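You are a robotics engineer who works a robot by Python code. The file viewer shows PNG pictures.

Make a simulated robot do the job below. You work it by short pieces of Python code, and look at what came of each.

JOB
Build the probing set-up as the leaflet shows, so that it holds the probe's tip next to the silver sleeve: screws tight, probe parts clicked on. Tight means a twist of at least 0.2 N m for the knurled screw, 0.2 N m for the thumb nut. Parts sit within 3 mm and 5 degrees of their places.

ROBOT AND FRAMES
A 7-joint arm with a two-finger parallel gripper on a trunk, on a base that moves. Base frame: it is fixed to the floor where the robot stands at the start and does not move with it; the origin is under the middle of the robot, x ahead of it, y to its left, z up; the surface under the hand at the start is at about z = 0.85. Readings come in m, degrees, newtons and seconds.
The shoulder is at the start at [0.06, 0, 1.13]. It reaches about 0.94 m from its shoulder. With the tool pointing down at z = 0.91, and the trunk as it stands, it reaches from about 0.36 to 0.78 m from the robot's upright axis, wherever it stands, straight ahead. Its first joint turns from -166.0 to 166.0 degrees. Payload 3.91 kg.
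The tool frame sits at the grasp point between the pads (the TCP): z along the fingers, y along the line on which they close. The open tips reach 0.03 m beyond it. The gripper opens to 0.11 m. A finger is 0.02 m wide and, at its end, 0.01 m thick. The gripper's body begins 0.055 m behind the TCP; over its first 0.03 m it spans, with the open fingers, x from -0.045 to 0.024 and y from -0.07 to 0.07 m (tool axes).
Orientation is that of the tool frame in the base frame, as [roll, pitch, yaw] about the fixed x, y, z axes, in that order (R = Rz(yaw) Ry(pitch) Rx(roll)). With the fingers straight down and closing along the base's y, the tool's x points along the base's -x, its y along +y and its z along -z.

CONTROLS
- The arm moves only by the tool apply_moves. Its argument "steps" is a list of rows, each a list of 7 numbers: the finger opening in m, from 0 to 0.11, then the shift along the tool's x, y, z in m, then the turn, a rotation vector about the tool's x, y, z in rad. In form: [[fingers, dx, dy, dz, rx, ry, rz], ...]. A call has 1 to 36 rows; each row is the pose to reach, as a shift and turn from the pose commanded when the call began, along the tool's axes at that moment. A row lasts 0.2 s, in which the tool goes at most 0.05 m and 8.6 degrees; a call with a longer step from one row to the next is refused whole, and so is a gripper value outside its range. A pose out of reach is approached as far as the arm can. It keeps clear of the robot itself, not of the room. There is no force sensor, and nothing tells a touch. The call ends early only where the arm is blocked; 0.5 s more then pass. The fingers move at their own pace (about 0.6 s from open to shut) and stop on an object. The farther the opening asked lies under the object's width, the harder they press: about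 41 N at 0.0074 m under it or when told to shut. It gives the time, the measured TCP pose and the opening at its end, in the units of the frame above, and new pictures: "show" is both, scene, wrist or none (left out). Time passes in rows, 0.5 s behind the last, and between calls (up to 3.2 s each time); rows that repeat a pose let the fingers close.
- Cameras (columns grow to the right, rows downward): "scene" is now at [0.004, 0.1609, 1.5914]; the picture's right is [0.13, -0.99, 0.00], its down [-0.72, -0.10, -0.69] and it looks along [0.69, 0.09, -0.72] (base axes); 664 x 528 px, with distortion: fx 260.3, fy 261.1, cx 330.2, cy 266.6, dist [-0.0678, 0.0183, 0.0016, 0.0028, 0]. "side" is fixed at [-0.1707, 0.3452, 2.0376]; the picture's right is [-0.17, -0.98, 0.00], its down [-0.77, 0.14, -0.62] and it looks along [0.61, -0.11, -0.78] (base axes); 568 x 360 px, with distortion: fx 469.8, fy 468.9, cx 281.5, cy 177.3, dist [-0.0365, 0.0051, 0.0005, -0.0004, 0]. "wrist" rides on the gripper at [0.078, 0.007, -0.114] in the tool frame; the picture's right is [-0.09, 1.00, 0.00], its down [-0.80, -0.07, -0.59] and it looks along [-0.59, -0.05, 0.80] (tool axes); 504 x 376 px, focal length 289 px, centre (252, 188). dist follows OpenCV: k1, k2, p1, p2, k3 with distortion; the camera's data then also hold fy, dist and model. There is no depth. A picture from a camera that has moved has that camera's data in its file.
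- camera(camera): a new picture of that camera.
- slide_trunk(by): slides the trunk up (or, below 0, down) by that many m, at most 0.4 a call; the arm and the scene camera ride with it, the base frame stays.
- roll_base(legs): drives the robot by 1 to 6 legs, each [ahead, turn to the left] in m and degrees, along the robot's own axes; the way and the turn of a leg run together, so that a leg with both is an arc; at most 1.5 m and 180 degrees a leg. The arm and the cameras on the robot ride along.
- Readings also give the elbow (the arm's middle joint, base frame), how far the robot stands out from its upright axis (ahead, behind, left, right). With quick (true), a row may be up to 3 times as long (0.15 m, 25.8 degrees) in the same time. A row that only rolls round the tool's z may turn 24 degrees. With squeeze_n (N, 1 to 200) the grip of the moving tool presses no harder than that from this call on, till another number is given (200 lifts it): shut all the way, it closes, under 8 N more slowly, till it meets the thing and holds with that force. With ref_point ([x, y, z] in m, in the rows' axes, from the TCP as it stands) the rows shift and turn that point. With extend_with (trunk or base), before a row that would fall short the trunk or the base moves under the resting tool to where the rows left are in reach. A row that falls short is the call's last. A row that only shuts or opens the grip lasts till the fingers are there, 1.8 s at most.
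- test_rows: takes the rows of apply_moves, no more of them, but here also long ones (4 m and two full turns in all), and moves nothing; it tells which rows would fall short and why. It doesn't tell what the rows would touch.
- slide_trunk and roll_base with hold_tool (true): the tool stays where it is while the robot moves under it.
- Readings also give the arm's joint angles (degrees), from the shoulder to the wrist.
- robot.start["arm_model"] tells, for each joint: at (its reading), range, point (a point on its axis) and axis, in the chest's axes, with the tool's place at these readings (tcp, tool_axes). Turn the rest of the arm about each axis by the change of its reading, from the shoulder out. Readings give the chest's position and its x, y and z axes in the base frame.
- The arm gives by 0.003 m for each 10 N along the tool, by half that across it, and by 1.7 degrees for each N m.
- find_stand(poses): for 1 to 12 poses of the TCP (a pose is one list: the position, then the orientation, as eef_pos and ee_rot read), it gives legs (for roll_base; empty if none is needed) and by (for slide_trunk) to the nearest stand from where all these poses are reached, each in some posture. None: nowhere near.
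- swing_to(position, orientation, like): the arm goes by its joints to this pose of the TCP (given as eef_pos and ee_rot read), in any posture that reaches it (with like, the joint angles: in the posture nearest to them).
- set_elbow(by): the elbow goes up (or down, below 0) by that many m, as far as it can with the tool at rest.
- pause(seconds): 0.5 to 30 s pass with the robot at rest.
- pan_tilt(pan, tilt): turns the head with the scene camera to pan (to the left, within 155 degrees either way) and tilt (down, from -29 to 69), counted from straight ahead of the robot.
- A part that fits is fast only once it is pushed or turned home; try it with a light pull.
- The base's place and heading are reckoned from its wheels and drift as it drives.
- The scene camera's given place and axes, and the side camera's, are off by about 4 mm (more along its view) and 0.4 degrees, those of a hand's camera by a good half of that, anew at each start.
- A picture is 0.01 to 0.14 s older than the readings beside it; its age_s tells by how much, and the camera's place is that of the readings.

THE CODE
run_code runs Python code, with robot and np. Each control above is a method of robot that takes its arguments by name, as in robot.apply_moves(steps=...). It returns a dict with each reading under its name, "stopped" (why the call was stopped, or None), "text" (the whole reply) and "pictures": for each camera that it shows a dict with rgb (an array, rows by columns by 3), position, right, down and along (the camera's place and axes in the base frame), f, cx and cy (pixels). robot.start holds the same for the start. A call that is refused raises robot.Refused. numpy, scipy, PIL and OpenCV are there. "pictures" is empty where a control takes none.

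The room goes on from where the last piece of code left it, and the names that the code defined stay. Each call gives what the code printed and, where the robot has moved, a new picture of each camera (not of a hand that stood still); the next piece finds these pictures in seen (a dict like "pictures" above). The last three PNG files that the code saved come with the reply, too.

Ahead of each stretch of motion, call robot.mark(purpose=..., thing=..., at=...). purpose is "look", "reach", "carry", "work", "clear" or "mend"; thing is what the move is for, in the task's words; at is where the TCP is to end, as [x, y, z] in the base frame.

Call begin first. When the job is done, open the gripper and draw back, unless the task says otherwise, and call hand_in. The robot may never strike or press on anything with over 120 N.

Request:
begin()

```text
The code runs in /workdir/runs/start0.
time: 0.0
eef_pos: [0.4358, -0.0834, 1.1563]
ee_rot: [180.0, -0.1, -179.9]
grip_width: 0.1096
joint angles: [9.5, 4.1, -3.1, 116.4, 0.3, 59.5, -12.7]
elbow: [0.1247, -0.0127, 1.5087]
trunk travel left (down, up): [-0.575, 0.035]
robot x, y, heading: [0.0018, 0.0007, -0.1]
stands out: [0.487, 0.259, 0.258, 0.258]
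chest position: [-0.0002, -0.0005, 1.1306]
chest axes: [[1.0, 0.0, 0.0], [0.0, 1.0, -0.0001], [0.0, 0.0001, 1.0]]
head pan, tilt: [7.7, 46.3]
at 0 s; pictures: scene, wrist, side
```

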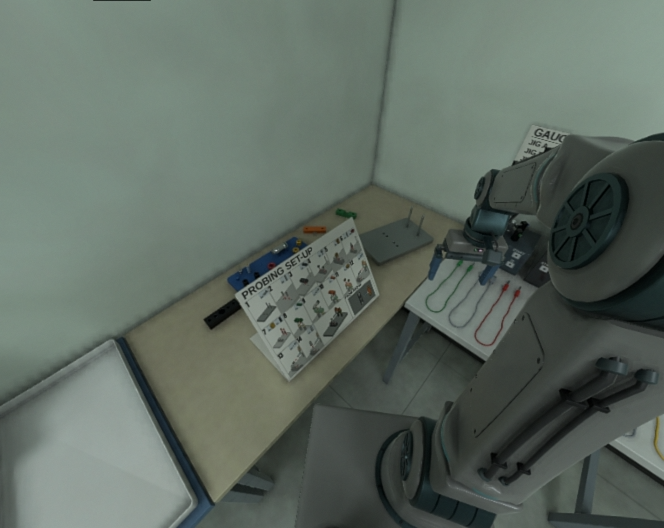

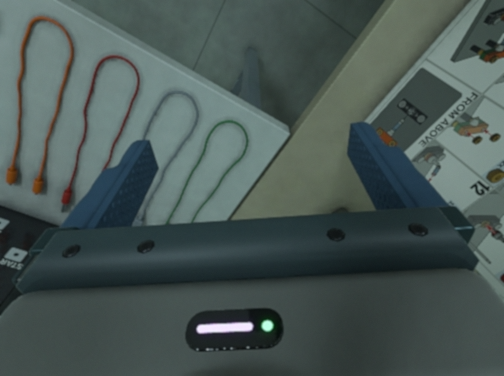

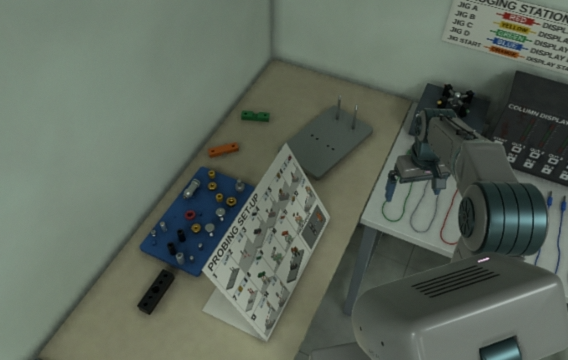

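```python
import numpy as np, cv2
from PIL import Image
print(robot.start.keys())
for k,v in robot.start.items():
    if k not in ('pictures','text'): print(k, v)
P=robot.start['pictures']
for k,v in P.items():
    print(k,{a:(b if a!='rgb' else b.shape) for a,b in v.items()})
def crop(img,x0,y0,x1,y1,s,name):
    c=img[y0:y1,x0:x1]
    c=cv2.resize(c,None,fx=s,fy=s,interpolation=cv2.INTER_CUBIC)
    Image.fromarray(c).save(name)
crop(P['scene']['rgb'],220,200,400,390,6,'a.png')
crop(P['side']['rgb'],120,80,390,350,4,'b.png')
```

```text
dict_keys(['stopped', 'text', 'time', 'eef_pos', 'ee_rot', 'grip_width', 'joint angles', 'elbow', 'trunk travel left (down, up)', 'robot x, y, heading', 'stands out', 'chest position', 'chest axes', 'head pan, tilt', 'pictures', 'arm_model'])
stopped None
time 0.0
eef_pos [0.4358, -0.0834, 1.1563]
ee_rot [180.0, -0.1, -179.9]
grip_width 0.1096
joint angles [9.5, 4.1, -3.1, 116.4, 0.3, 59.5, -12.7]
elbow [0.1247, -0.0127, 1.5087]
trunk travel left (down, up) [-0.575, 0.035]
robot x, y, heading [0.0018, 0.0007, -0.1]
stands out [0.487, 0.259, 0.258, 0.258]
chest position [-0.0002, -0.0005, 1.1306]
chest axes [[1.0, 0.0, 0.0], [0.0, 1.0, -0.0001], [0.0, 0.0001, 1.0]]
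head pan, tilt [7.7, 46.3]
arm_model {'at': [9.5, 4.1, -3.08, 116.37, 0.27, 59.54, -12.71], 'range': [[-164.0, 164.0], [-84.0, 118.0], [-147.0, 147.0], [2.0, 147.0], [-164.0, 164.0], [-115.0, 115.0], [-172.0, 172.0]], 'point': [[0.06, -0.0001, -0.1599], [0.06, -0.0001, 0.0001], [0.068, -0.0014, 0.1138], [0.1235, -0.0128, 0.3764], [0.2365, -0.038, 0.3522], [0.4366, -0.0831, 0.2316], [0.4366, -0.0831, 0.1616]], 'axis': [[0.0, 0.0001, -1.0], [0.1651, 0.9863, 0.0001], [0.0705, -0.0119, 0.9974], [0.2176, 0.976, -0.0038], [0.8409, -0.1895, -0.5069], [0.22, 0.9755, 0.0003], [0.0, 0.0003, -1.0]], 'slides': [False, False, False, False, False, False, False], 'tcp': [0.4366, -0.0831, 0.0266], 'tool_axes': [[-1.0, 0.0, 0.0], [0.0, 1.0, 0.0003], [0.0, 0.0003, -1.0]]}
scene {'position': array([0.004 , 0.1609, 1.5914]), 'right': array([ 0.1337, -0.991 ,  0.    ]), 'down': array([-0.7159, -0.0966, -0.6914]), 'along': array([ 0.6852,  0.0924, -0.7224]), 'f': 260.3, 'cx': 330.2, 'cy': 266.6, 'fy': 261.1, 'dist': array([-0.0678,  0.0183,  0.0016,  0.0028,  0.    ]), 'model': 'radial', 'age_s': 0.054, 'rgb': (528, 664, 3)}
wrist {'position': array([ 0.3584, -0.0765,  1.2709]), 'right': array([8.830e-02, 9.961e-01, 8.000e-04]), 'down': array([ 0.8007, -0.0715,  0.5948]), 'along': array([ 0.5925, -0.0519, -0.8039]), 'f': 289.1, 'cx': 252.0, 'cy': 188.0, 'age_s': 0.046, 'rgb': (376, 504, 3)}
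side {'position': array([-0.1707,  0.3452,  2.0376]), 'right': array([-0.1743, -0.9847,  0.    ]), 'down': array([-0.7699,  0.1363, -0.6234]), 'along': array([ 0.6139, -0.1087, -0.7819]), 'f': 469.8, 'cx': 281.5, 'cy': 177.3, 'fy': 468.9, 'dist': array([-0.0365,  0.0051,  0.0005, -0.0004,  0.    ]), 'model': 'radial', 'age_s': 0.047, 'rgb': (360, 568, 3)}
at 0 s; pictures: a.png, b.png
```

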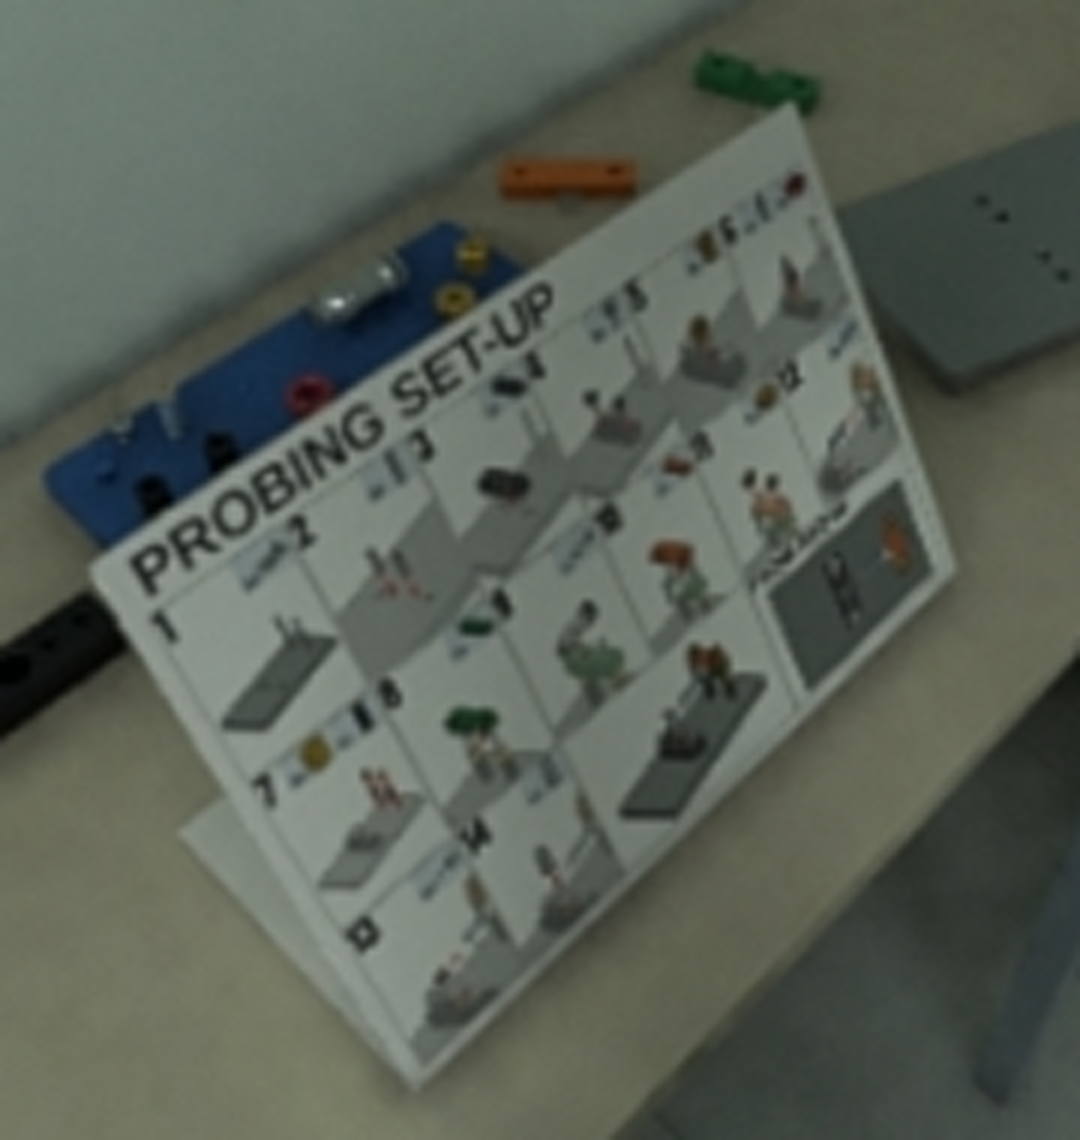

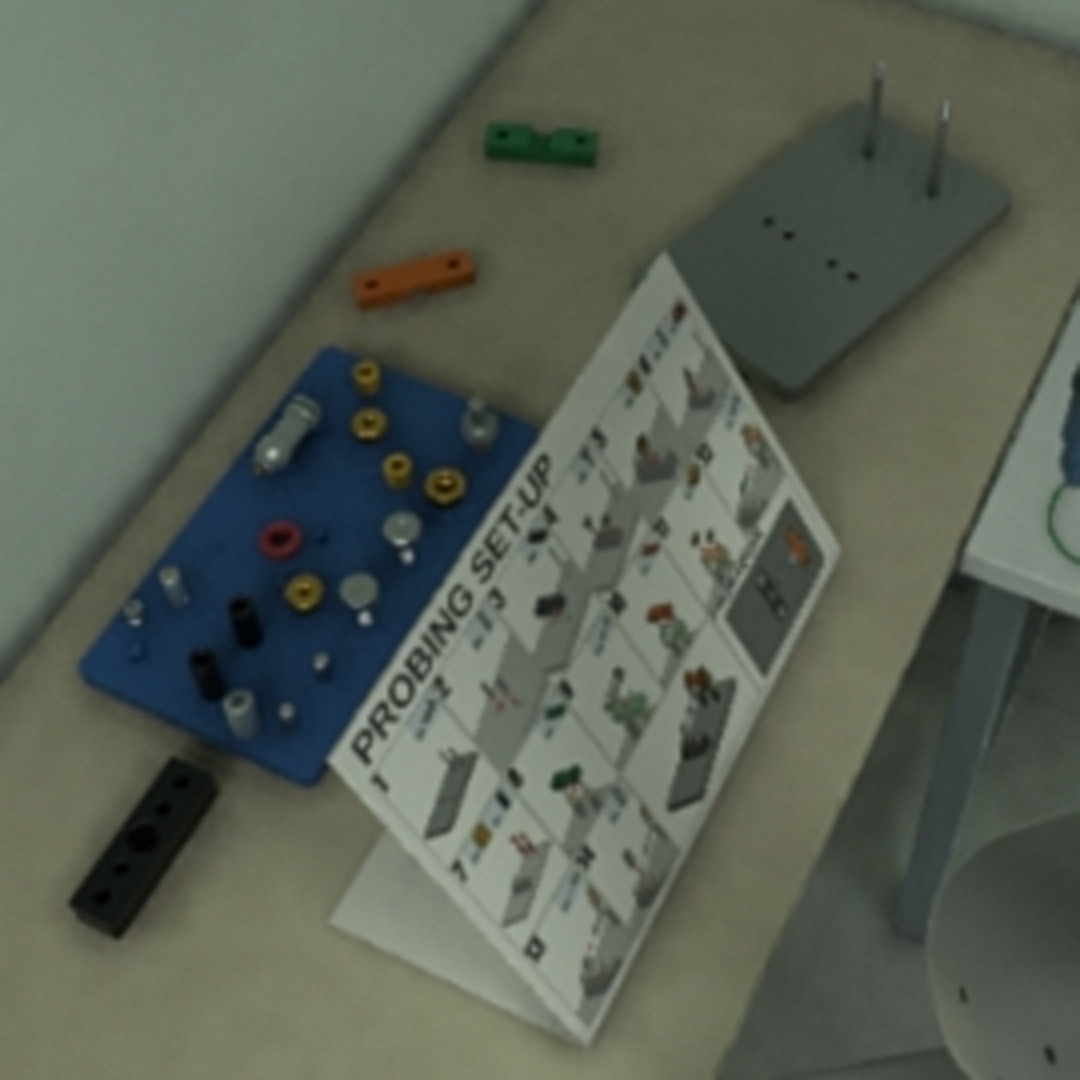

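```python
from scipy.spatial.transform import Rotation as Rot
def Kmat(c):
    return np.array([[c['f'],0,c['cx']],[0,c.get('fy',c['f']),c['cy']],[0,0,1.]])
def Rcam(c):
    R=np.array([c['right'],c['down'],c['along']],float).T
    u,s,vt=np.linalg.svd(R); return u@vt
def dist(c):
    return np.array(c['dist'],float) if 'dist' in c and c['dist'] is not None else np.zeros(5)
def ray(c,uv):
    p=cv2.undistortPoints(np.array([[uv]],float),Kmat(c),dist(c))[0,0]
    d=Rcam(c)@np.array([p[0],p[1],1.]); return np.array(c['position'],float), d/np.linalg.norm(d)
def onz(c,uv,z):
    o,d=ray(c,uv); return o+d*(z-o[2])/d[2]
def proj(c,X):
    X=np.atleast_2d(np.array(X,float))
    Xc=(X-np.array(c['position']))@Rcam(c)
    uv,_=cv2.projectPoints(Xc.reshape(-1,1,3),np.zeros(3),np.zeros(3),Kmat(c),dist(c))
    return uv.reshape(-1,2)
def tri(obs):
    A=np.zeros((3,3));b=np.zeros(3)
    for c,uv in obs:
        o,d=ray(c,uv); M=np.eye(3)-np.outer(d,d); A+=M;b+=M@o
    X=np.linalg.solve(A,b)
    return X,[np.round(proj(c,X)[0]-uv,1) for c,uv in obs]
np.set_printoptions(precision=4,suppress=True,linewidth=160)
def A(p): return (220+(p[0]+.5)/6-.5,200+(p[1]+.5)/6-.5)
def B(p): return (120+(p[0]+.5)/4-.5,80+(p[1]+.5)/4-.5)
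S0=P['scene'];D0=P['side']
pts={'TL':((90,566),(328,762)),'TR':((793,100),(666,252)),'BR':((958,570),(842,546)),'BL':((417,1088),(587,1045)),'back':((180,830),(330,920)),
'green':((757,80),(542,142)),'orange':((568,172),(414,276)),'red':((310,393),(280,538)),'trayc':((45,472),(80,668)),'plc':((955,385),(792,392)),'hole':((983,201),(769,222)),'hole4':((1064,275),(852,275))}
for k,(a,b) in pts.items():
    print(k,*tri([(S0,A(a)),(D0,B(b))]))
for nm,uv in {'tab far corner':(372,183),'tab right':(467,222),'tab front left':(214,501),'tab back left':(124,334),'tab edge':(406,303)}.items():
    print(nm,onz(S0,uv,0.85))
```

```text
TL [0.335  0.4319 1.1137] [array([-0.9,  1.8]), array([ 0.4, -2.1])]
TR [0.6558 0.1851 1.1305] [array([-0.6,  0.3]), array([ 0.5, -0.5])]
BR [0.5675 0.0681 0.8821] [array([-0.2,  0.1]), array([ 0.2, -0.2])]
BL [0.2488 0.3108 0.8507] [array([-0.2,  1.6]), array([-0.3, -1.7])]
back [0.3582 0.4642 0.8561] [array([-0.4,  1.3]), array([ 0. , -1.6])]
green [1.026  0.2264 0.886 ] [array([-0.2,  0.1]), array([ 0.3, -0.2])]
orange [0.885  0.3517 0.8903] [array([-0.5,  0.4]), array([ 0.5, -0.6])]
red [0.6483 0.4753 0.8847] [array([-0.6,  0.8]), array([ 0.4, -1.1])]
trayc [0.5688 0.6234 0.8749] [array([-0.6,  1. ]), array([ 0.4, -1.5])]
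plc [0.7197 0.0707 0.8778] [array([-0.3,  0.2]), array([ 0.3, -0.3])]
hole [0.8861 0.054  0.8968] [array([-0.2,  0.1]), array([ 0.2, -0.2])]
hole4 [ 0.8168 -0.      0.8953] [array([-0.1,  0. ]), array([ 0.1, -0.1])]
tab far corner [1.3981 0.1066 0.85  ]
tab right [ 1.0897 -0.3561  0.85  ]
tab front left [-0.0258  0.4148  0.85  ]
tab back left [0.3153 0.8878 0.85  ]
tab edge [ 0.5689 -0.0299  0.85  ]
at 0 s; pictures: none, as the robot has not moved
```

```python
from scipy.spatial.transform import Slerp
import pickle,os
def T(p,R):
    M=np.eye(4);M[:3,:3]=R;M[:3,3]=p;return M
def meas(r): return T(r['eef_pos'],Rot.from_euler('xyz',r['ee_rot'],degrees=True).as_matrix())
def eul(M): return Rot.from_matrix(M[:3,:3]).as_euler('xyz',degrees=True)
class St: pass
st=St(); st.last=robot.start; st.cmd=meas(robot.start); st.g=0.11; st.log=[]; st.pics=[]
def relrow(g,M0,M):
    D=np.linalg.inv(M0)@M
    return [float(np.clip(g,0,0.11))]+list(map(float,D[:3,3]))+list(map(float,Rot.from_matrix(D[:3,:3]).as_rotvec()))
def path(wps,g=None,v=0.04,w=7.0,start=None,g0=None,blend=0.0,ease=True,minn=1,wroll=None):
    """wps: list of 4x4; returns list of (g,pose). blend: smoothing length (in rows)"""
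    M0=st.cmd if start is None else start
    g0=st.g if g0 is None else g0
    Ms=[M0]+list(wps)
    vs=v if isinstance(v,(list,tuple)) else [v]*len(wps)
    if g is None: gs=[g0]*len(Ms)
    elif isinstance(g,(list,tuple)): gs=[g0]+list(g)
    else: gs=[g0]+[g]*len(wps)
    ts=[0]
    for a,b,vv in zip(Ms[:-1],Ms[1:],vs):
        d=np.linalg.norm(a[:3,3]-b[:3,3]); an=np.degrees(Rot.from_matrix(a[:3,:3].T@b[:3,:3]).magnitude())
        ts.append(ts[-1]+max(d/vv,an/w,1e-3))
    ts=np.array(ts); L=ts[-1]
    sl=Slerp(ts,Rot.from_matrix([m[:3,:3] for m in Ms])); ps=np.array([m[:3,3] for m in Ms])
    def at(t):
        t=np.clip(t,0,L); return np.array([np.interp(t,ts,ps[:,i]) for i in range(3)]).T, sl(t)
    k=(max(blend,1.5) if ease else blend)
    n=max(int(np.ceil(L+k-1e-6)),minn); out=[]
    for i in range(1,n+1):
        tc=i*(L+k)/n
        tt=np.linspace(tc-k,tc,15) if k>0 else np.array([tc])
        p,r=at(tt)
        out.append((float(np.interp(np.clip(tt,0,L),ts,gs).mean()),T(p.mean(0),r.mean().as_matrix())))
    out[-1]=(gs[-1],Ms[-1])
    return out
def test(pl):
    rows=[relrow(g,st.cmd,M) for g,M in pl]
    if len(rows)>36:
        idx=np.unique(np.linspace(0,len(rows)-1,36).round().astype(int)); rows=[rows[i] for i in idx]
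    r=robot.test_rows(steps=rows); return r['text']
def report(r):
    M=meas(r); D=np.linalg.inv(st.cmd)@M
    print('t',r['time'],'pos',r['eef_pos'],'rot',r['ee_rot'],'grip',r['grip_width'],'stopped',r['stopped'])
    print('  err base mm',np.round((M[:3,3]-st.cmd[:3,3])*1000,1),'rot(tool) deg',np.round(np.degrees(Rot.from_matrix(D[:3,:3]).as_rotvec()),2),'q',r['joint angles'],'chest z',r['chest position'][2],'elbow',r['elbow'])
def run(pl,show='wrist',**kw):
    r=None
    for i in range(0,len(pl),36):
        ch=pl[i:i+36]
        rows=[relrow(g,st.cmd,M) for g,M in ch]
        lastc=(i+36>=len(pl))
        r=robot.apply_moves(steps=rows,show=show if lastc else 'none',**kw)
        st.cmd=ch[-1][1].copy(); st.g=ch[-1][0]; st.last=r
        st.log.append((st.cmd.copy(),meas(r),r['joint angles'],r['grip_width']))
        if r['stopped']:
            print('STOPPED',r['text']); report(r); st.cmd=meas(r); return r
    report(r)
    for k,c in r['pictures'].items():
        c=dict(c); c['name']=k; c['cmd']=st.cmd.copy(); c['meas']=meas(r); c['grip']=r['grip_width']; st.pics.append(c); print('  pic',len(st.pics)-1,k)
    return r
W0=P['wrist']; M0=meas(robot.start)
CAM=np.linalg.inv(M0)@T(W0['position'],Rcam(W0)); print(CAM)
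def unit(v): v=np.array(v,float); return v/np.linalg.norm(v)
LC=np.array([0.452,0.249,0.99]); Lr=unit([0.795,-0.606,0]); Lv=np.array([0.606,0.795,0]); Lv=unit(Lv)
Lu=Lv*np.sin(np.radians(30))+np.array([0,0,1])*np.cos(np.radians(30)); Ln=np.cross(Lr,Lu); print(Ln)
def leafview(a,b,d,off=18):
    tgt=LC+a*Lr+b*Lu; cam=tgt+d*Ln; w=-Ln
    o=np.radians(off)
    z=w*np.cos(o)-Lu*np.sin(o); x=-Lu*np.cos(o)-w*np.sin(o); y=np.cross(z,x)
    R=np.array([x,y,z]).T
    return T(cam-R@CAM[:3,3],R)
V1=leafview(0,0.03,0.28); print(V1[:3,3],eul(V1))
pl=path([V1]); print(len(pl)); print(test(pl))
```

```text
[[-0.0901 -0.7995 -0.5938  0.0776]
 [ 0.9959 -0.0729 -0.0529  0.007 ]
 [-0.001  -0.5962  0.8029 -0.1145]
 [ 0.      0.      0.      1.    ]]
[-0.525  -0.6887  0.5   ]
[0.4011 0.1706 1.1228] [-180.      42.    -127.317]
11
every row is in reach
at 0 s; pictures: scene, wrist, side
```

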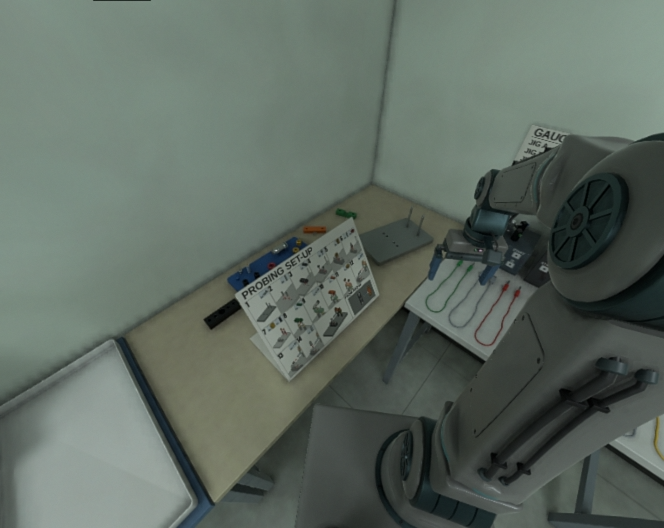

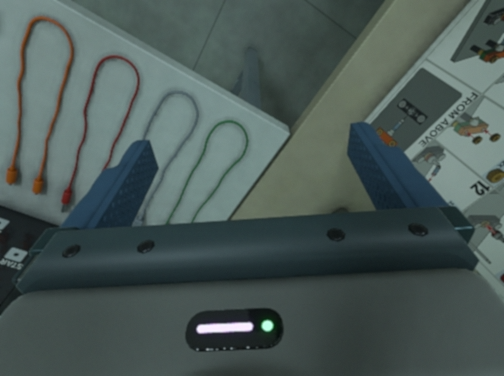

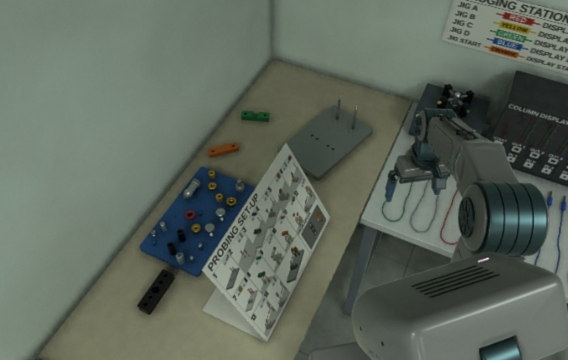

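```python
robot.mark(purpose='look',thing='leaflet',at=list(V1[:3,3]))
r=run(pl)
def big(i,s=3,box=None,name='a.png',rot=False,gain=1.0):
    im=st.pics[i]['rgb'] if isinstance(i,int) else i['rgb']
    if box: im=im[box[1]:box[3],box[0]:box[2]]
    im=cv2.resize(im,None,fx=s,fy=s,interpolation=cv2.INTER_CUBIC)
    if rot: im=im[::-1,::-1]
    im=np.clip(im.astype(float)*gain,0,255).astype(np.uint8)
    Image.fromarray(np.ascontiguousarray(im)).save(name)
big(-1,3,(0,0,504,240),rot=True,gain=1.3)
```

```text
t 2.6 pos [0.4036, 0.1717, 1.1221] rot [-179.8, 41.6, -127.2] grip 0.1096 stopped None
  err base mm [ 2.5  1.1 -0.7] rot(tool) deg [ 0.12  0.4  -0.09] q [-14.2, -4.7, -0.6, 143.0, 75.2, 25.6, -105.0] chest z 1.1306 elbow [0.0648, -0.0008, 1.5116]
  pic 0 wrist
at 3 s; pictures: scene, wrist, side, a.png
```

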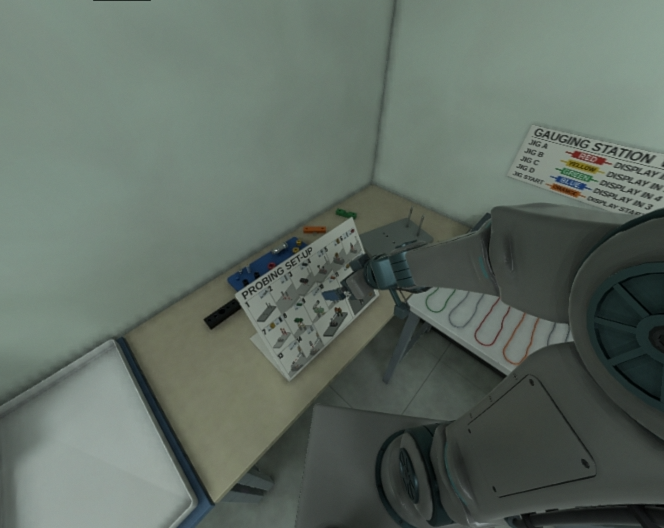

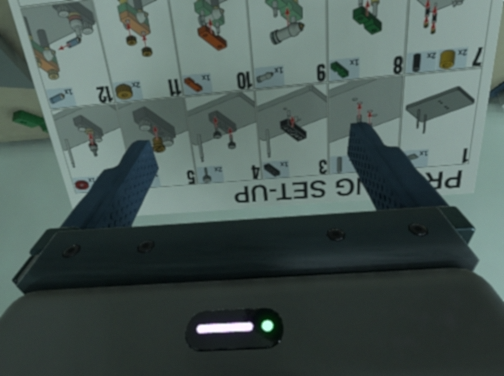

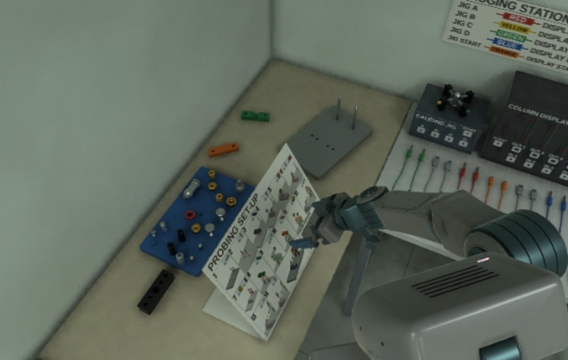

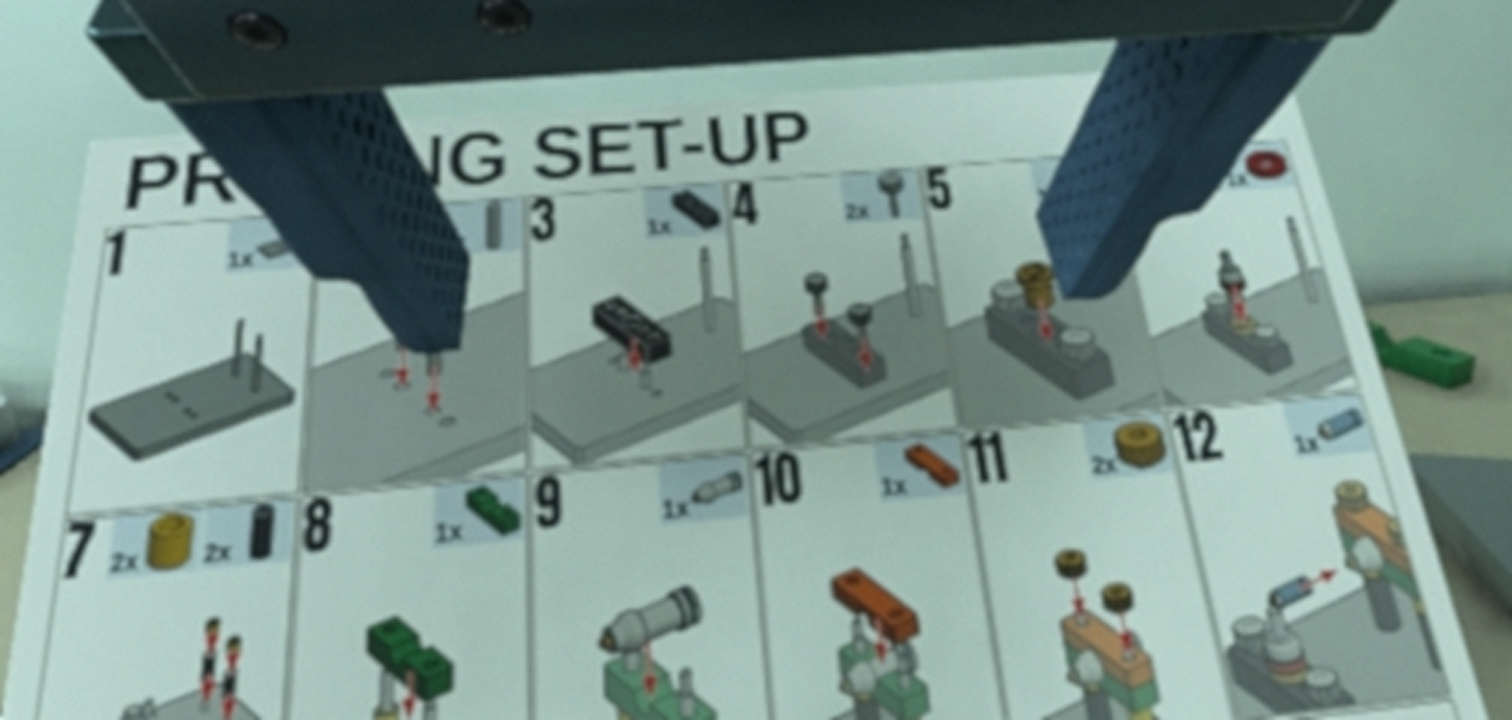

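```python
from scipy.optimize import least_squares
def Wr(p): return (504-(p[0]+.5)/3-.5,240-(p[1]+.5)/3-.5)
w0=st.pics[0]
def sheet(x):
    R=Rot.from_rotvec(x[3:6]).as_matrix()@np.array([Lr,Lu,Ln]).T
    return x[:3],R
def res(x):
    c,R=sheet(x); W,H,m,top,rh=x[6:11]
    f=lambda a,b: c+R@np.array([a,b,0])
    o=[]
    for k,(a,b) in {'TL':(-1,1),'TR':(1,1),'BR':(1,-1),'BL':(-1,-1)}.items():
        X=f(a*W/2,b*H/2)
        o+=list((proj(S0,X)[0]-A(pts[k][0]))*0.5)+list((proj(D0,X)[0]-B(pts[k][1]))*0.3)
    gw=(W-2*m)/6
    for (i,j),p in {(0,0):(107,229),(0,1):(68,520),(6,0):(1286,141),(6,1):(1360,397),(3,0):(727,183),(3,1):(749,449),(2,1):(529,474),(1,1):(300,497),(4,1):(962,430),(5,1):(1167,412),(4,0):(921,168)}.items():
        o+=list(proj(w0,f(-W/2+m+i*gw,H/2-top-j*rh))[0]-Wr(p))
    o+=list(proj(w0,f(-W/2,H/2))[0]-Wr((92,141)))
    o.append(R[2,0]*500)
    return np.array(o)
s=least_squares(res,np.r_[LC,0,0,0,0.4,0.295,0.008,0.035,0.085]); print(s.x,np.abs(s.fun).max(),np.round(s.fun,1))
c,R=sheet(s.x); print(R, np.degrees(np.arcsin(R[2,2])))
for a,b in [(-1,1),(1,1),(1,-1),(-1,-1)]: print(c+R@np.array([a*s.x[6]/2,b*s.x[7]/2,0]))
```

```text
[ 0.4595  0.2476  0.9861  0.0003 -0.0001  0.0232  0.419   0.295   0.0089  0.031   0.0871] 1.3460165894918106 [-0.3  1.2  0.3 -0.5 -0.1  0.9 -0.1 -0.2 -0.1  0.2 -0.2 -0.3 -0.4  0.7 -0.1 -0.6 -0.2  0.1  0.7  0.3 -0.2 -0.1 -0.6  1.3  0.1  0.1 -0.2 -1.2 -0.4  0.  -0.8
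  0.3  0.3 -0.7  0.7 -0.   0.5 -0.2 -0.1  0.3 -0. ]
[[ 0.8091  0.2937 -0.509 ]
 [-0.5876  0.4043 -0.7009]
 [-0.0001  0.8662  0.4997]] 29.979944330566703
[0.3333 0.4303 1.1139]
[0.6723 0.1841 1.1138]
[0.5856 0.0648 0.8583]
[0.2466 0.311  0.8583]
at 3 s; pictures: none, as the robot has not moved
```

```python
LC=c.copy(); Lr,Lu,Ln=R.T.copy()
TU=unit([Lr[0],Lr[1],0]); TV=np.array([-TU[1],TU[0],0])
V2=leafview(0.13,0.073,0.192,16)
pl=path([V2]); print(test(pl))
robot.mark(purpose='look',thing='leaflet',at=list(V2[:3,3]))
r=run(pl)
def rect(i,a0,a1,b0,b1,ppm=5000,name='a.png',gain=1.3,sharp=0.0):
    cc=st.pics[i]
    aa,bb=np.meshgrid(np.arange(a0,a1,1/ppm),np.arange(b1,b0,-1/ppm))
    X=LC+aa.reshape(-1,1)*Lr+bb.reshape(-1,1)*Lu
    Xc=(X-cc['position'])@Rcam(cc)
    u=(Xc[:,0]/Xc[:,2]*cc['f']+cc['cx']).reshape(aa.shape).astype(np.float32); v=(Xc[:,1]/Xc[:,2]*cc['f']+cc['cy']).reshape(aa.shape).astype(np.float32)
    src=cc['rgb'].astype(np.float32)
    if sharp: src=src+sharp*(src-cv2.GaussianBlur(src,(0,0),1.2))
    im=cv2.remap(src,u,v,cv2.INTER_CUBIC)
    Image.fromarray(np.clip(im*gain,0,255).astype(np.uint8)).save(name)
rect(-1,-0.01,0.21,0.015,0.125,7000,sharp=1.0)
```

```text
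every row is in reach
t 4.3 pos [0.5767, 0.1724, 1.116] rot [-179.9, 44.0, -126.1] grip 0.1096 stopped None
  err base mm [ 3.1  0.9 -0.8] rot(tool) deg [0.18 0.02 0.08] q [-10.4, 18.5, -3.4, 115.2, 70.6, 33.2, -103.8] chest z 1.1306 elbow [0.2138, 0.0272, 1.478]
  pic 1 wrist
at 4 s; pictures: scene, wrist, side, a.png
```

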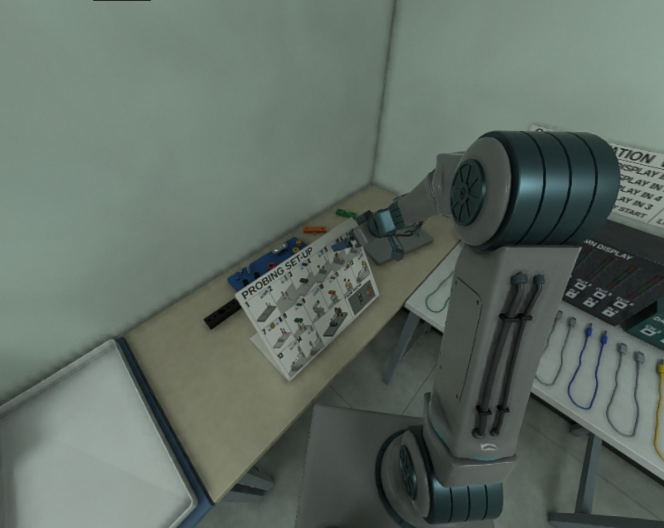

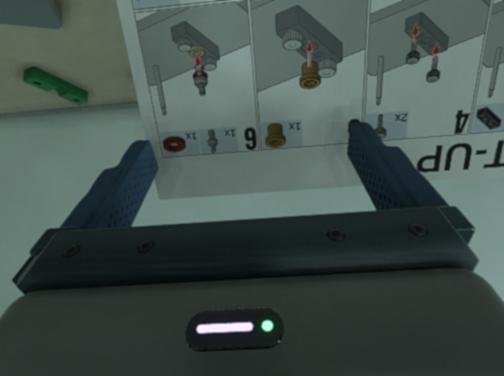

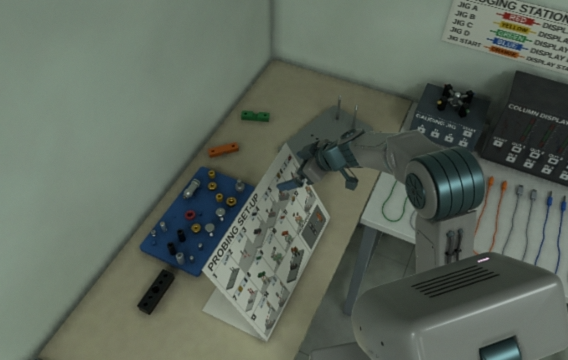

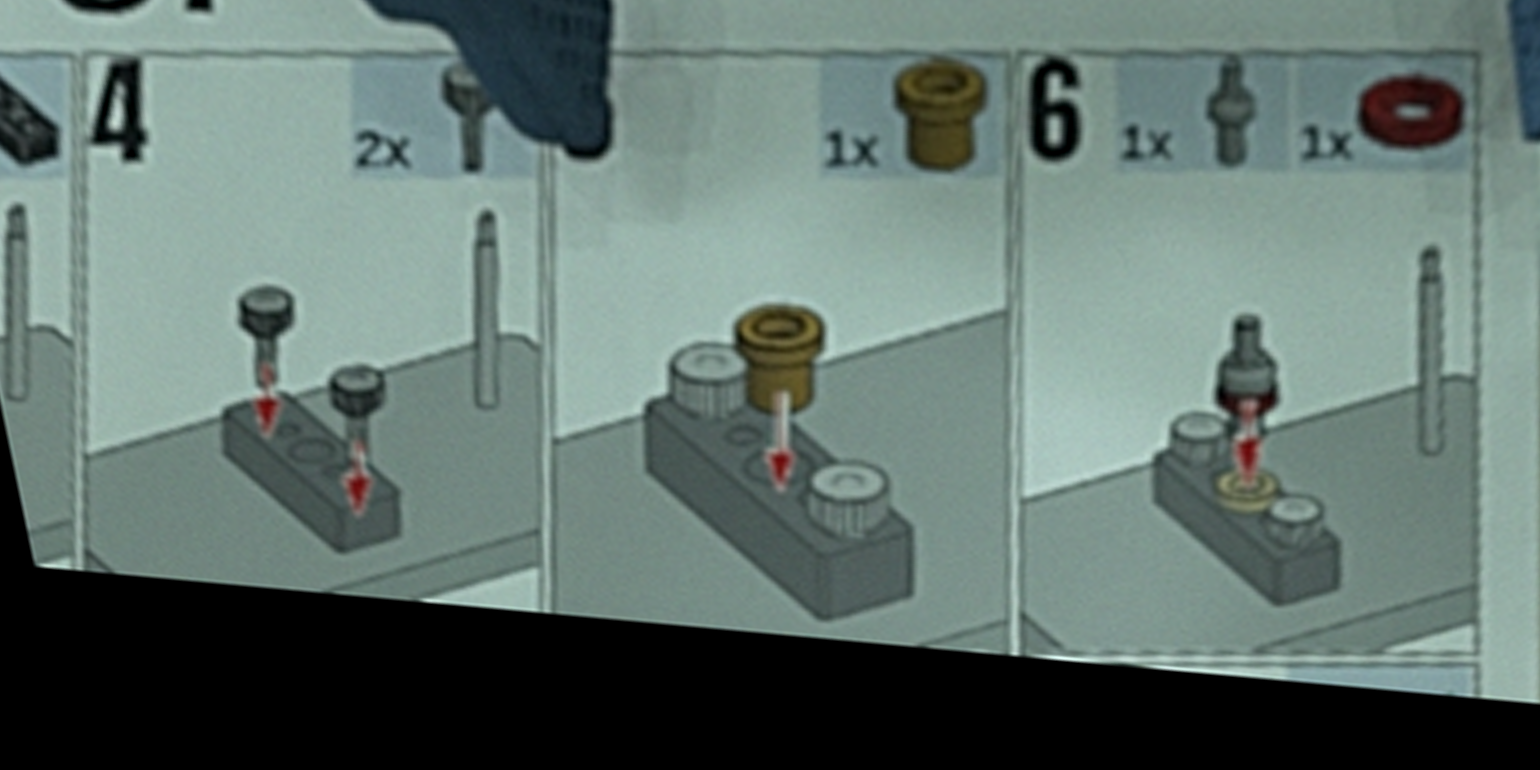

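```python
V3=leafview(0.10,-0.027,0.192,16); V4=leafview(0.07,-0.108,0.192,16)
print(test(path([V3,V4])))
robot.mark(purpose='look',thing='leaflet',at=list(V3[:3,3]))
r=run(path([V3]))
rect(-1,-0.04,0.21,-0.075,0.035,6400,sharp=1.0)
robot.mark(purpose='look',thing='leaflet',at=list(V4[:3,3]))
r=run(path([V4]))
rect(-1,-0.07,0.21,-0.15,-0.05,6400,sharp=1.0,name='b.png')
```

```text
every row is in reach
t 5.7 pos [0.5209, 0.148, 1.0315] rot [-179.8, 44.1, -126.2] grip 0.1096 stopped None
  err base mm [ 1.  -0.7  1.3] rot(tool) deg [ 0.35 -0.08  0.15] q [-4.9, 22.1, 0.3, 129.4, 96.9, 31.5, -137.4] chest z 1.1306 elbow [0.2394, 0.0166, 1.4699]
  pic 2 wrist
t 6.8 pos [0.4728, 0.1342, 0.9609] rot [-179.7, 44.1, -126.2] grip 0.1096 stopped None
  err base mm [0.9 0.6 0.8] rot(tool) deg [ 0.45 -0.08  0.15] q [-5.9, 29.4, -2.7, 138.7, 117.9, 38.5, -164.1] chest z 1.1307 elbow [0.2788, 0.0213, 1.4437]
  pic 3 wrist
at 7 s; pictures: scene, wrist, side, a.png, b.png
```

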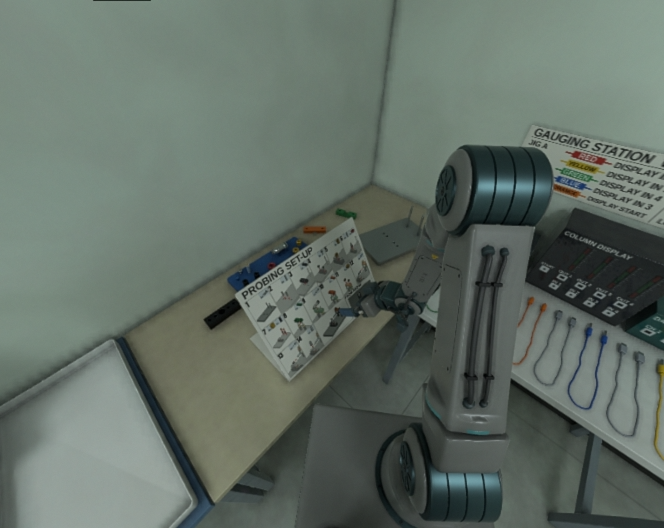

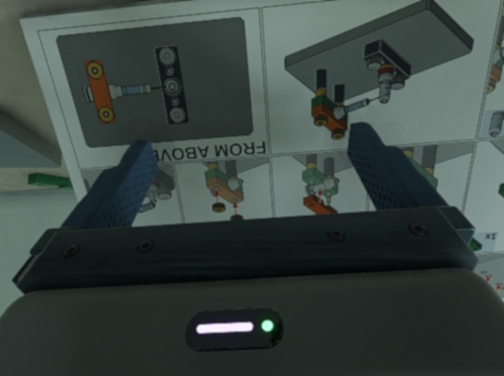

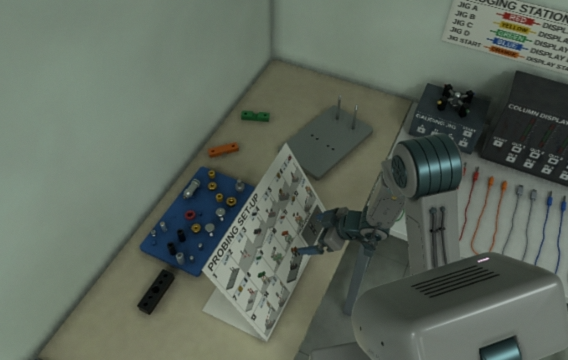

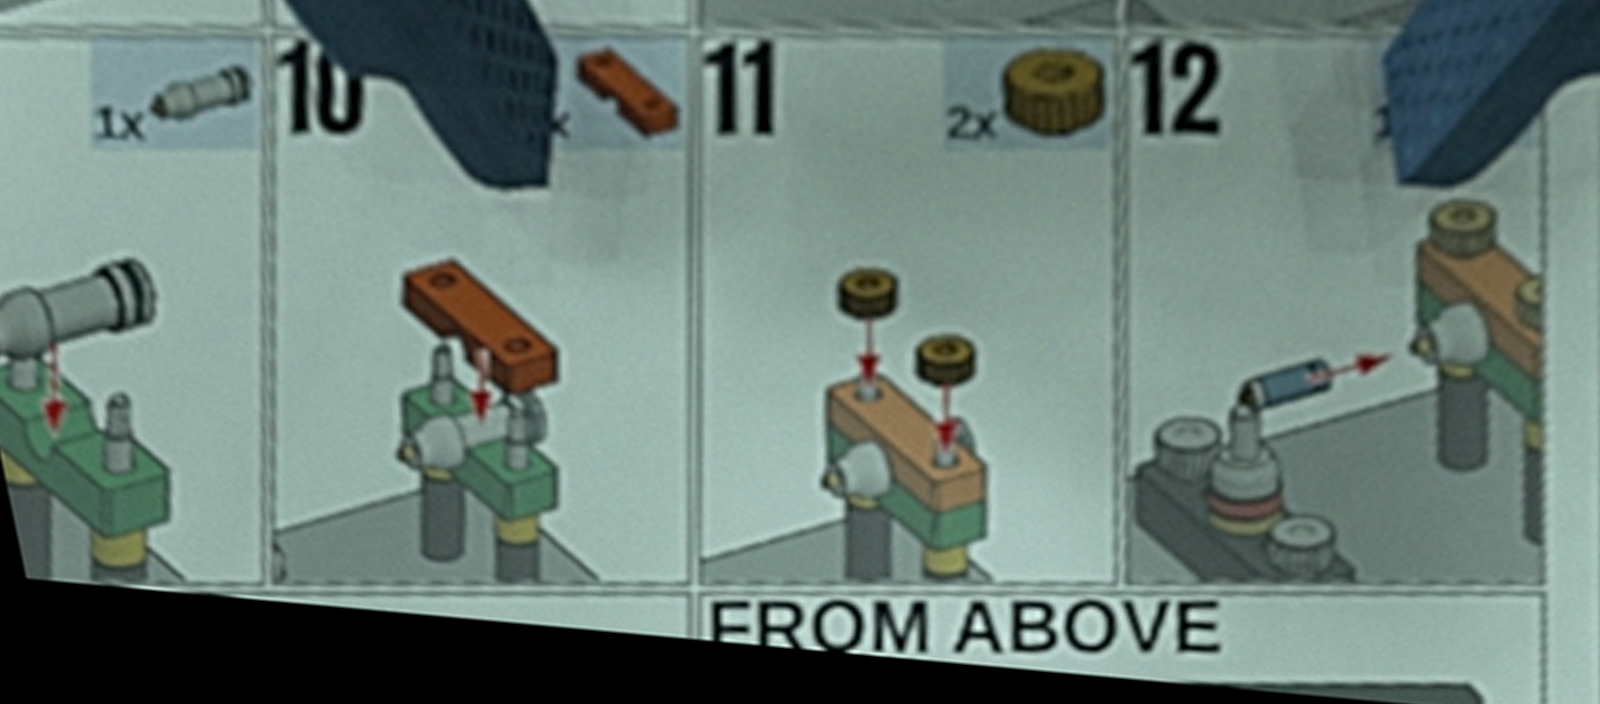

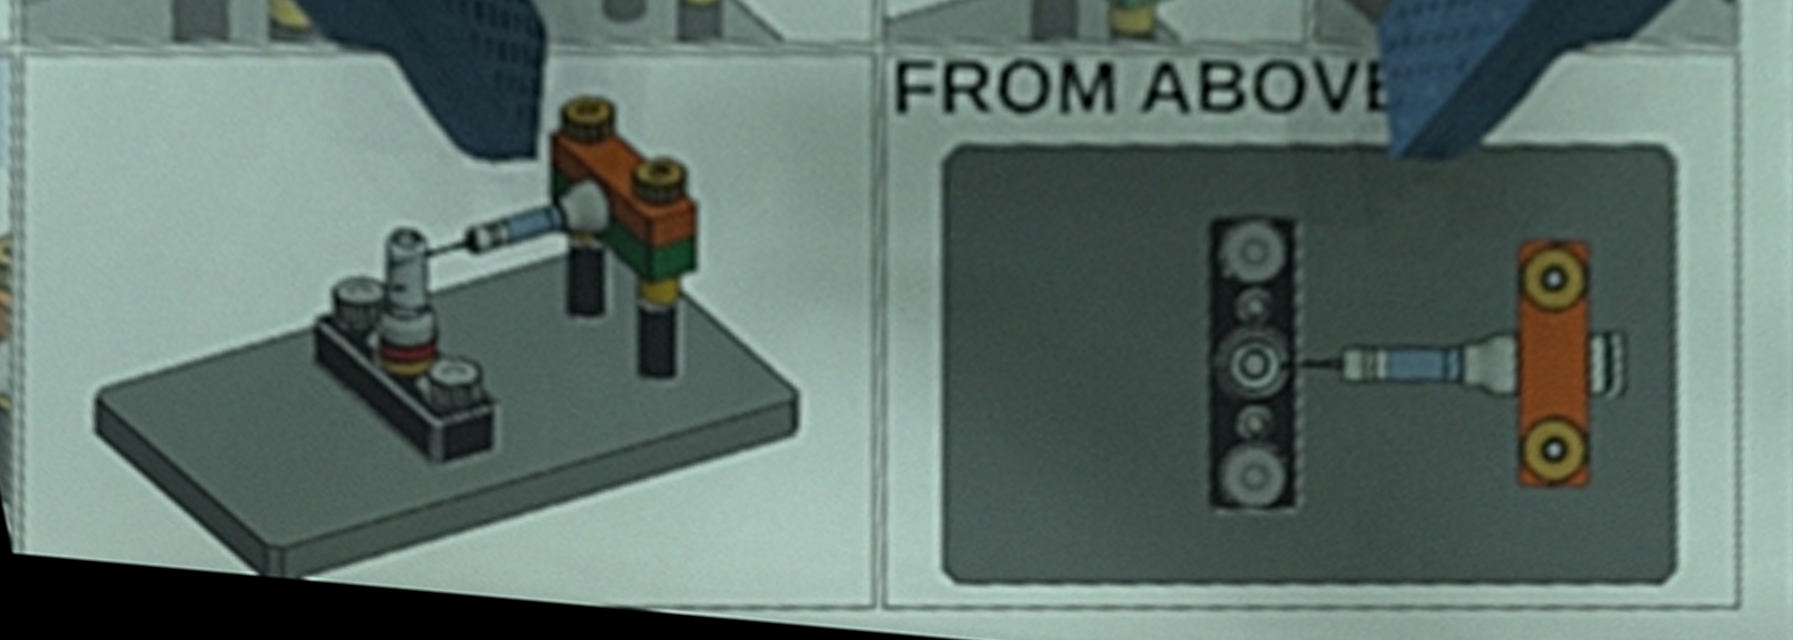

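```python
def Rz(a): return Rot.from_euler('z',a,degrees=True).as_matrix()
def leafview2(a,b,d,off=16,yaw=0,roll=0):
    M=leafview(a,b,d,off); tgt=LC+a*Lr+b*Lu
    Q=Rot.from_rotvec(Lu*np.radians(yaw)).as_matrix()@Rot.from_rotvec(Ln*np.radians(roll)).as_matrix()
    return T(tgt+Q@(M[:3,3]-tgt),Q@M[:3,:3])
def tipclear(M):
    return min(((M@np.array([x,y,0.03,1]))[:3]-LC)@Ln for x in(-.01,.01) for y in (-.066,.066))
for a,b,yaw,roll in [(-0.06,-0.097,0,0),(-0.09,-0.097,0,0),(-0.12,-0.097,20,0),(-0.12,-0.097,0,0),(-0.12,-0.097,15,-20)]:
    V=leafview2(a,b,0.195,16,yaw,roll); print(a,b,yaw,roll,V[:3,3],tipclear(V),test(path([V])))
```

```text
-0.06 -0.097 0 0 [0.3684 0.2123 0.9711] 0.03198910948544173 would fall short: row 3, 4, 5 (row 3: joint 4, 7 at its end (1 is at the shoulder); short by 0.017 m and 0.0 degrees; the last pose is in reach with the trunk moved by -0.15 m; with extend_with the robot looks for a place from which the rows are in reach)
-0.09 -0.097 0 0 [0.3441 0.2299 0.9711] 0.031989109485441716 would fall short: row 3, 4, 5, 6 (row 3: joint 4, 7 at its end (1 is at the shoulder); short by 0.013 m and 0.0 degrees; the last pose is in reach with the trunk moved by -0.2 m; with extend_with the robot looks for a place from which the rows are in reach)
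-0.12 -0.097 20 0 [0.3403 0.2394 0.968 ] 0.005080462315694634 would fall short: row 5, 6 (row 5: joint 4 at its end (1 is at the shoulder); short by 0.012 m and 1.0 degrees; the last pose is in reach with the trunk moved by -0.1 m; with extend_with the robot looks for a place from which the rows are in reach)
-0.12 -0.097 0 0 [0.3198 0.2476 0.9711] 0.03198910948544176 would fall short: row 3, 4, 5, 6, 7 (row 3: joint 4, 7 at its end (1 is at the shoulder); short by 0.01 m and 0.0 degrees; the last pose is in reach with the trunk moved by -0.2 m; with extend_with the robot looks for a place from which the rows are in reach)
-0.12 -0.097 15 -20 [0.3466 0.2333 0.9629] 0.009208099625112652 every row is in reach
at 7 s; pictures: scene, wrist, side
```

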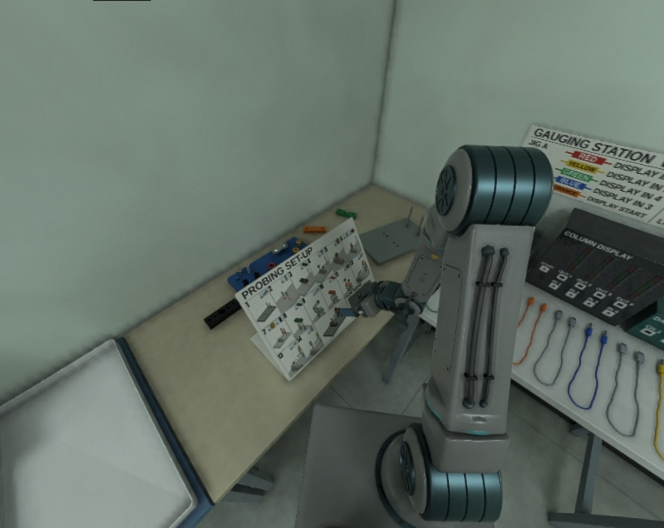

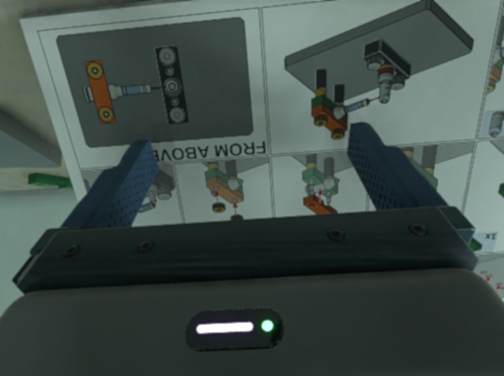

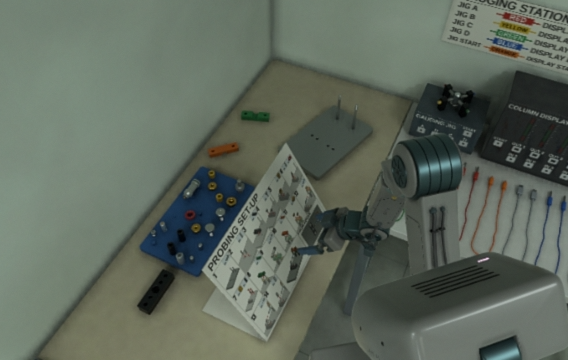

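```python
for a,b,d,yaw,roll in [(-0.12,-0.092,0.215,15,-20),(-0.12,-0.092,0.215,18,-20),(-0.11,-0.092,0.21,15,-15),(-0.11,-0.092,0.21,15,-25)]:
    V=leafview2(a,b,d,16,yaw,roll); print(a,b,yaw,roll,V[:3,3],tipclear(V),test(path([V])))
    cam=V@CAM; cc=dict(position=cam[:3,3],right=cam[:3,0],down=cam[:3,1],along=cam[:3,2],f=289.1,cx=252,cy=188)
    print(proj(cc,[LC+aa*Lr+bb*Lu for aa,bb in [(-0.2,-0.058),(-0.2,-0.145),(-0.135,-0.058),(-0.068,-0.058),(-0.068,-0.145)]]).round())
```

```text
-0.12 -0.092 15 -20 [0.3424 0.2187 0.9769] 0.028526616150893924 would fall short: row 5, 6 (row 5: joint 4 at its end (1 is at the shoulder); short by 0.018 m and 3.0 degrees; the last pose is in reach with the trunk moved by -0.1 m; with extend_with the robot looks for a place from which the rows are in reach)
[[371.  76.]
 [333. -52.]
 [296. 115.]
 [215. 156.]
 [151.  33.]]
-0.12 -0.092 18 -20 [0.3467 0.2181 0.9758] 0.023546603462211827 every row is in reach
[[368.  77.]
 [330. -48.]
 [296. 115.]
 [216. 157.]
 [151.  32.]]
-0.11 -0.092 15 -15 [0.3493 0.219  0.9764] 0.02415667350509268 would fall short: row 5, 6 (row 5: joint 4 at its end (1 is at the shoulder); short by 0.01 m and 1.0 degrees; the last pose is in reach with the trunk moved by -0.1 m; with extend_with the robot looks for a place from which the rows are in reach)
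[[384.  82.]
 [358. -51.]
 [306. 114.]
 [221. 149.]
 [167.  15.]]
-0.11 -0.092 15 -25 [0.3543 0.2149 0.9723] 0.023402382197406927 every row is in reach
[[386.  59.]
 [337. -70.]
 [312. 105.]
 [233. 154.]
 [160.  35.]]
at 7 s; pictures: scene, wrist, side
```

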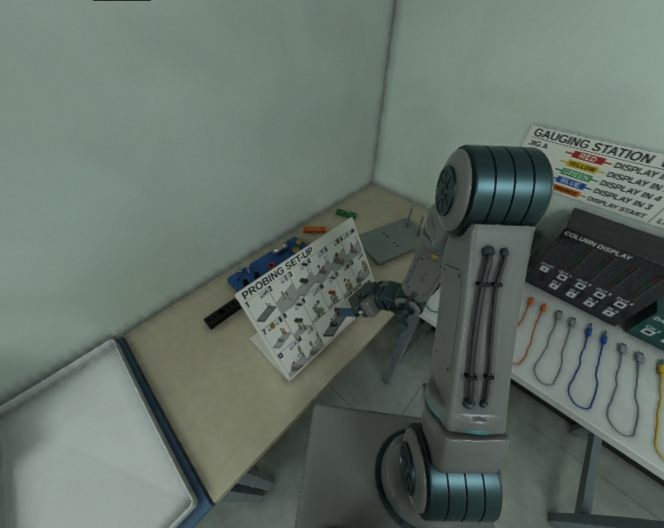

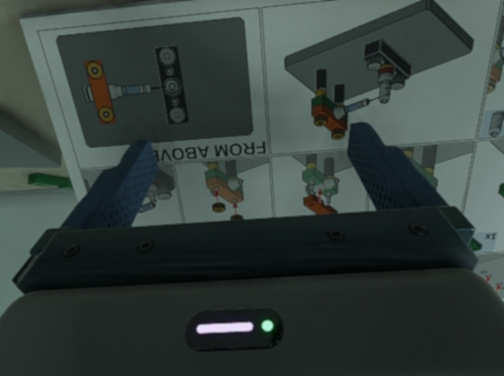

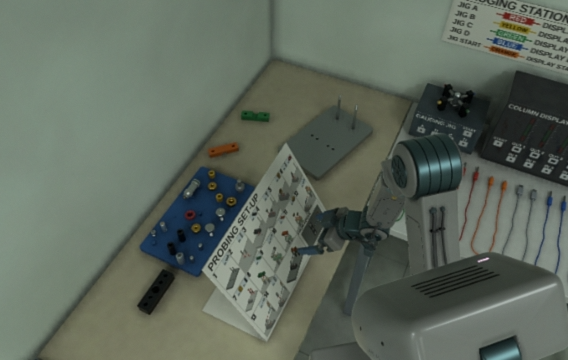

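```python
def wcam(M):
    cam=M@CAM; return dict(position=cam[:3,3],right=cam[:3,0],down=cam[:3,1],along=cam[:3,2],f=289.1,cx=252,cy=188)
for a,b,d,yaw,roll in [(-0.14,-0.113,0.22,22,-15),(-0.14,-0.113,0.225,25,-15),(-0.135,-0.115,0.215,20,-20),(-0.14,-0.113,0.23,28,-10)]:
    V=leafview2(a,b,d,16,yaw,roll); print(a,b,yaw,roll,V[:3,3],tipclear(V),test(path([V])))
    print(proj(wcam(V),[LC+aa*Lr+bb*Lu for aa,bb in [(-0.2,-0.058),(-0.2,-0.145),(-0.135,-0.058),(-0.068,-0.058),(-0.068,-0.145)]]).round().tolist())
```

```text
-0.14 -0.113 22 -15 [0.3266 0.2181 0.9603] 0.022109832165896407 would fall short: row 5, 6 (row 5: joint 4 at its end (1 is at the shoulder); short by 0.012 m and 2.0 degrees; the last pose is in reach with the trunk moved by -0.15 m; with extend_with the robot looks for a place from which the rows are in reach)
[[346.0, 122.0], [317.0, 6.0], [278.0, 153.0], [197.0, 190.0], [141.0, 67.0]]
-0.14 -0.113 25 -15 [0.3305 0.2133 0.9612] 0.02151319224503963 every row is in reach
[[342.0, 121.0], [314.0, 9.0], [277.0, 151.0], [200.0, 188.0], [144.0, 66.0]]
-0.135 -0.115 20 -20 [0.3307 0.2173 0.955 ] 0.0201898893895625 would fall short: row 6 (row 6: joint 4 at its end (1 is at the shoulder); short by 0.014 m and 2.0 degrees; the last pose is in reach with the trunk moved by -0.15 m; with extend_with the robot looks for a place from which the rows are in reach)
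[[359.0, 114.0], [321.0, -2.0], [291.0, 152.0], [213.0, 195.0], [148.0, 78.0]]
-0.14 -0.113 28 -10 [0.332  0.2098 0.964 ] 0.021763325155223997 every row is in reach
[[333.0, 127.0], [315.0, 18.0], [271.0, 151.0], [193.0, 182.0], [148.0, 54.0]]
at 7 s; pictures: scene, wrist, side
```

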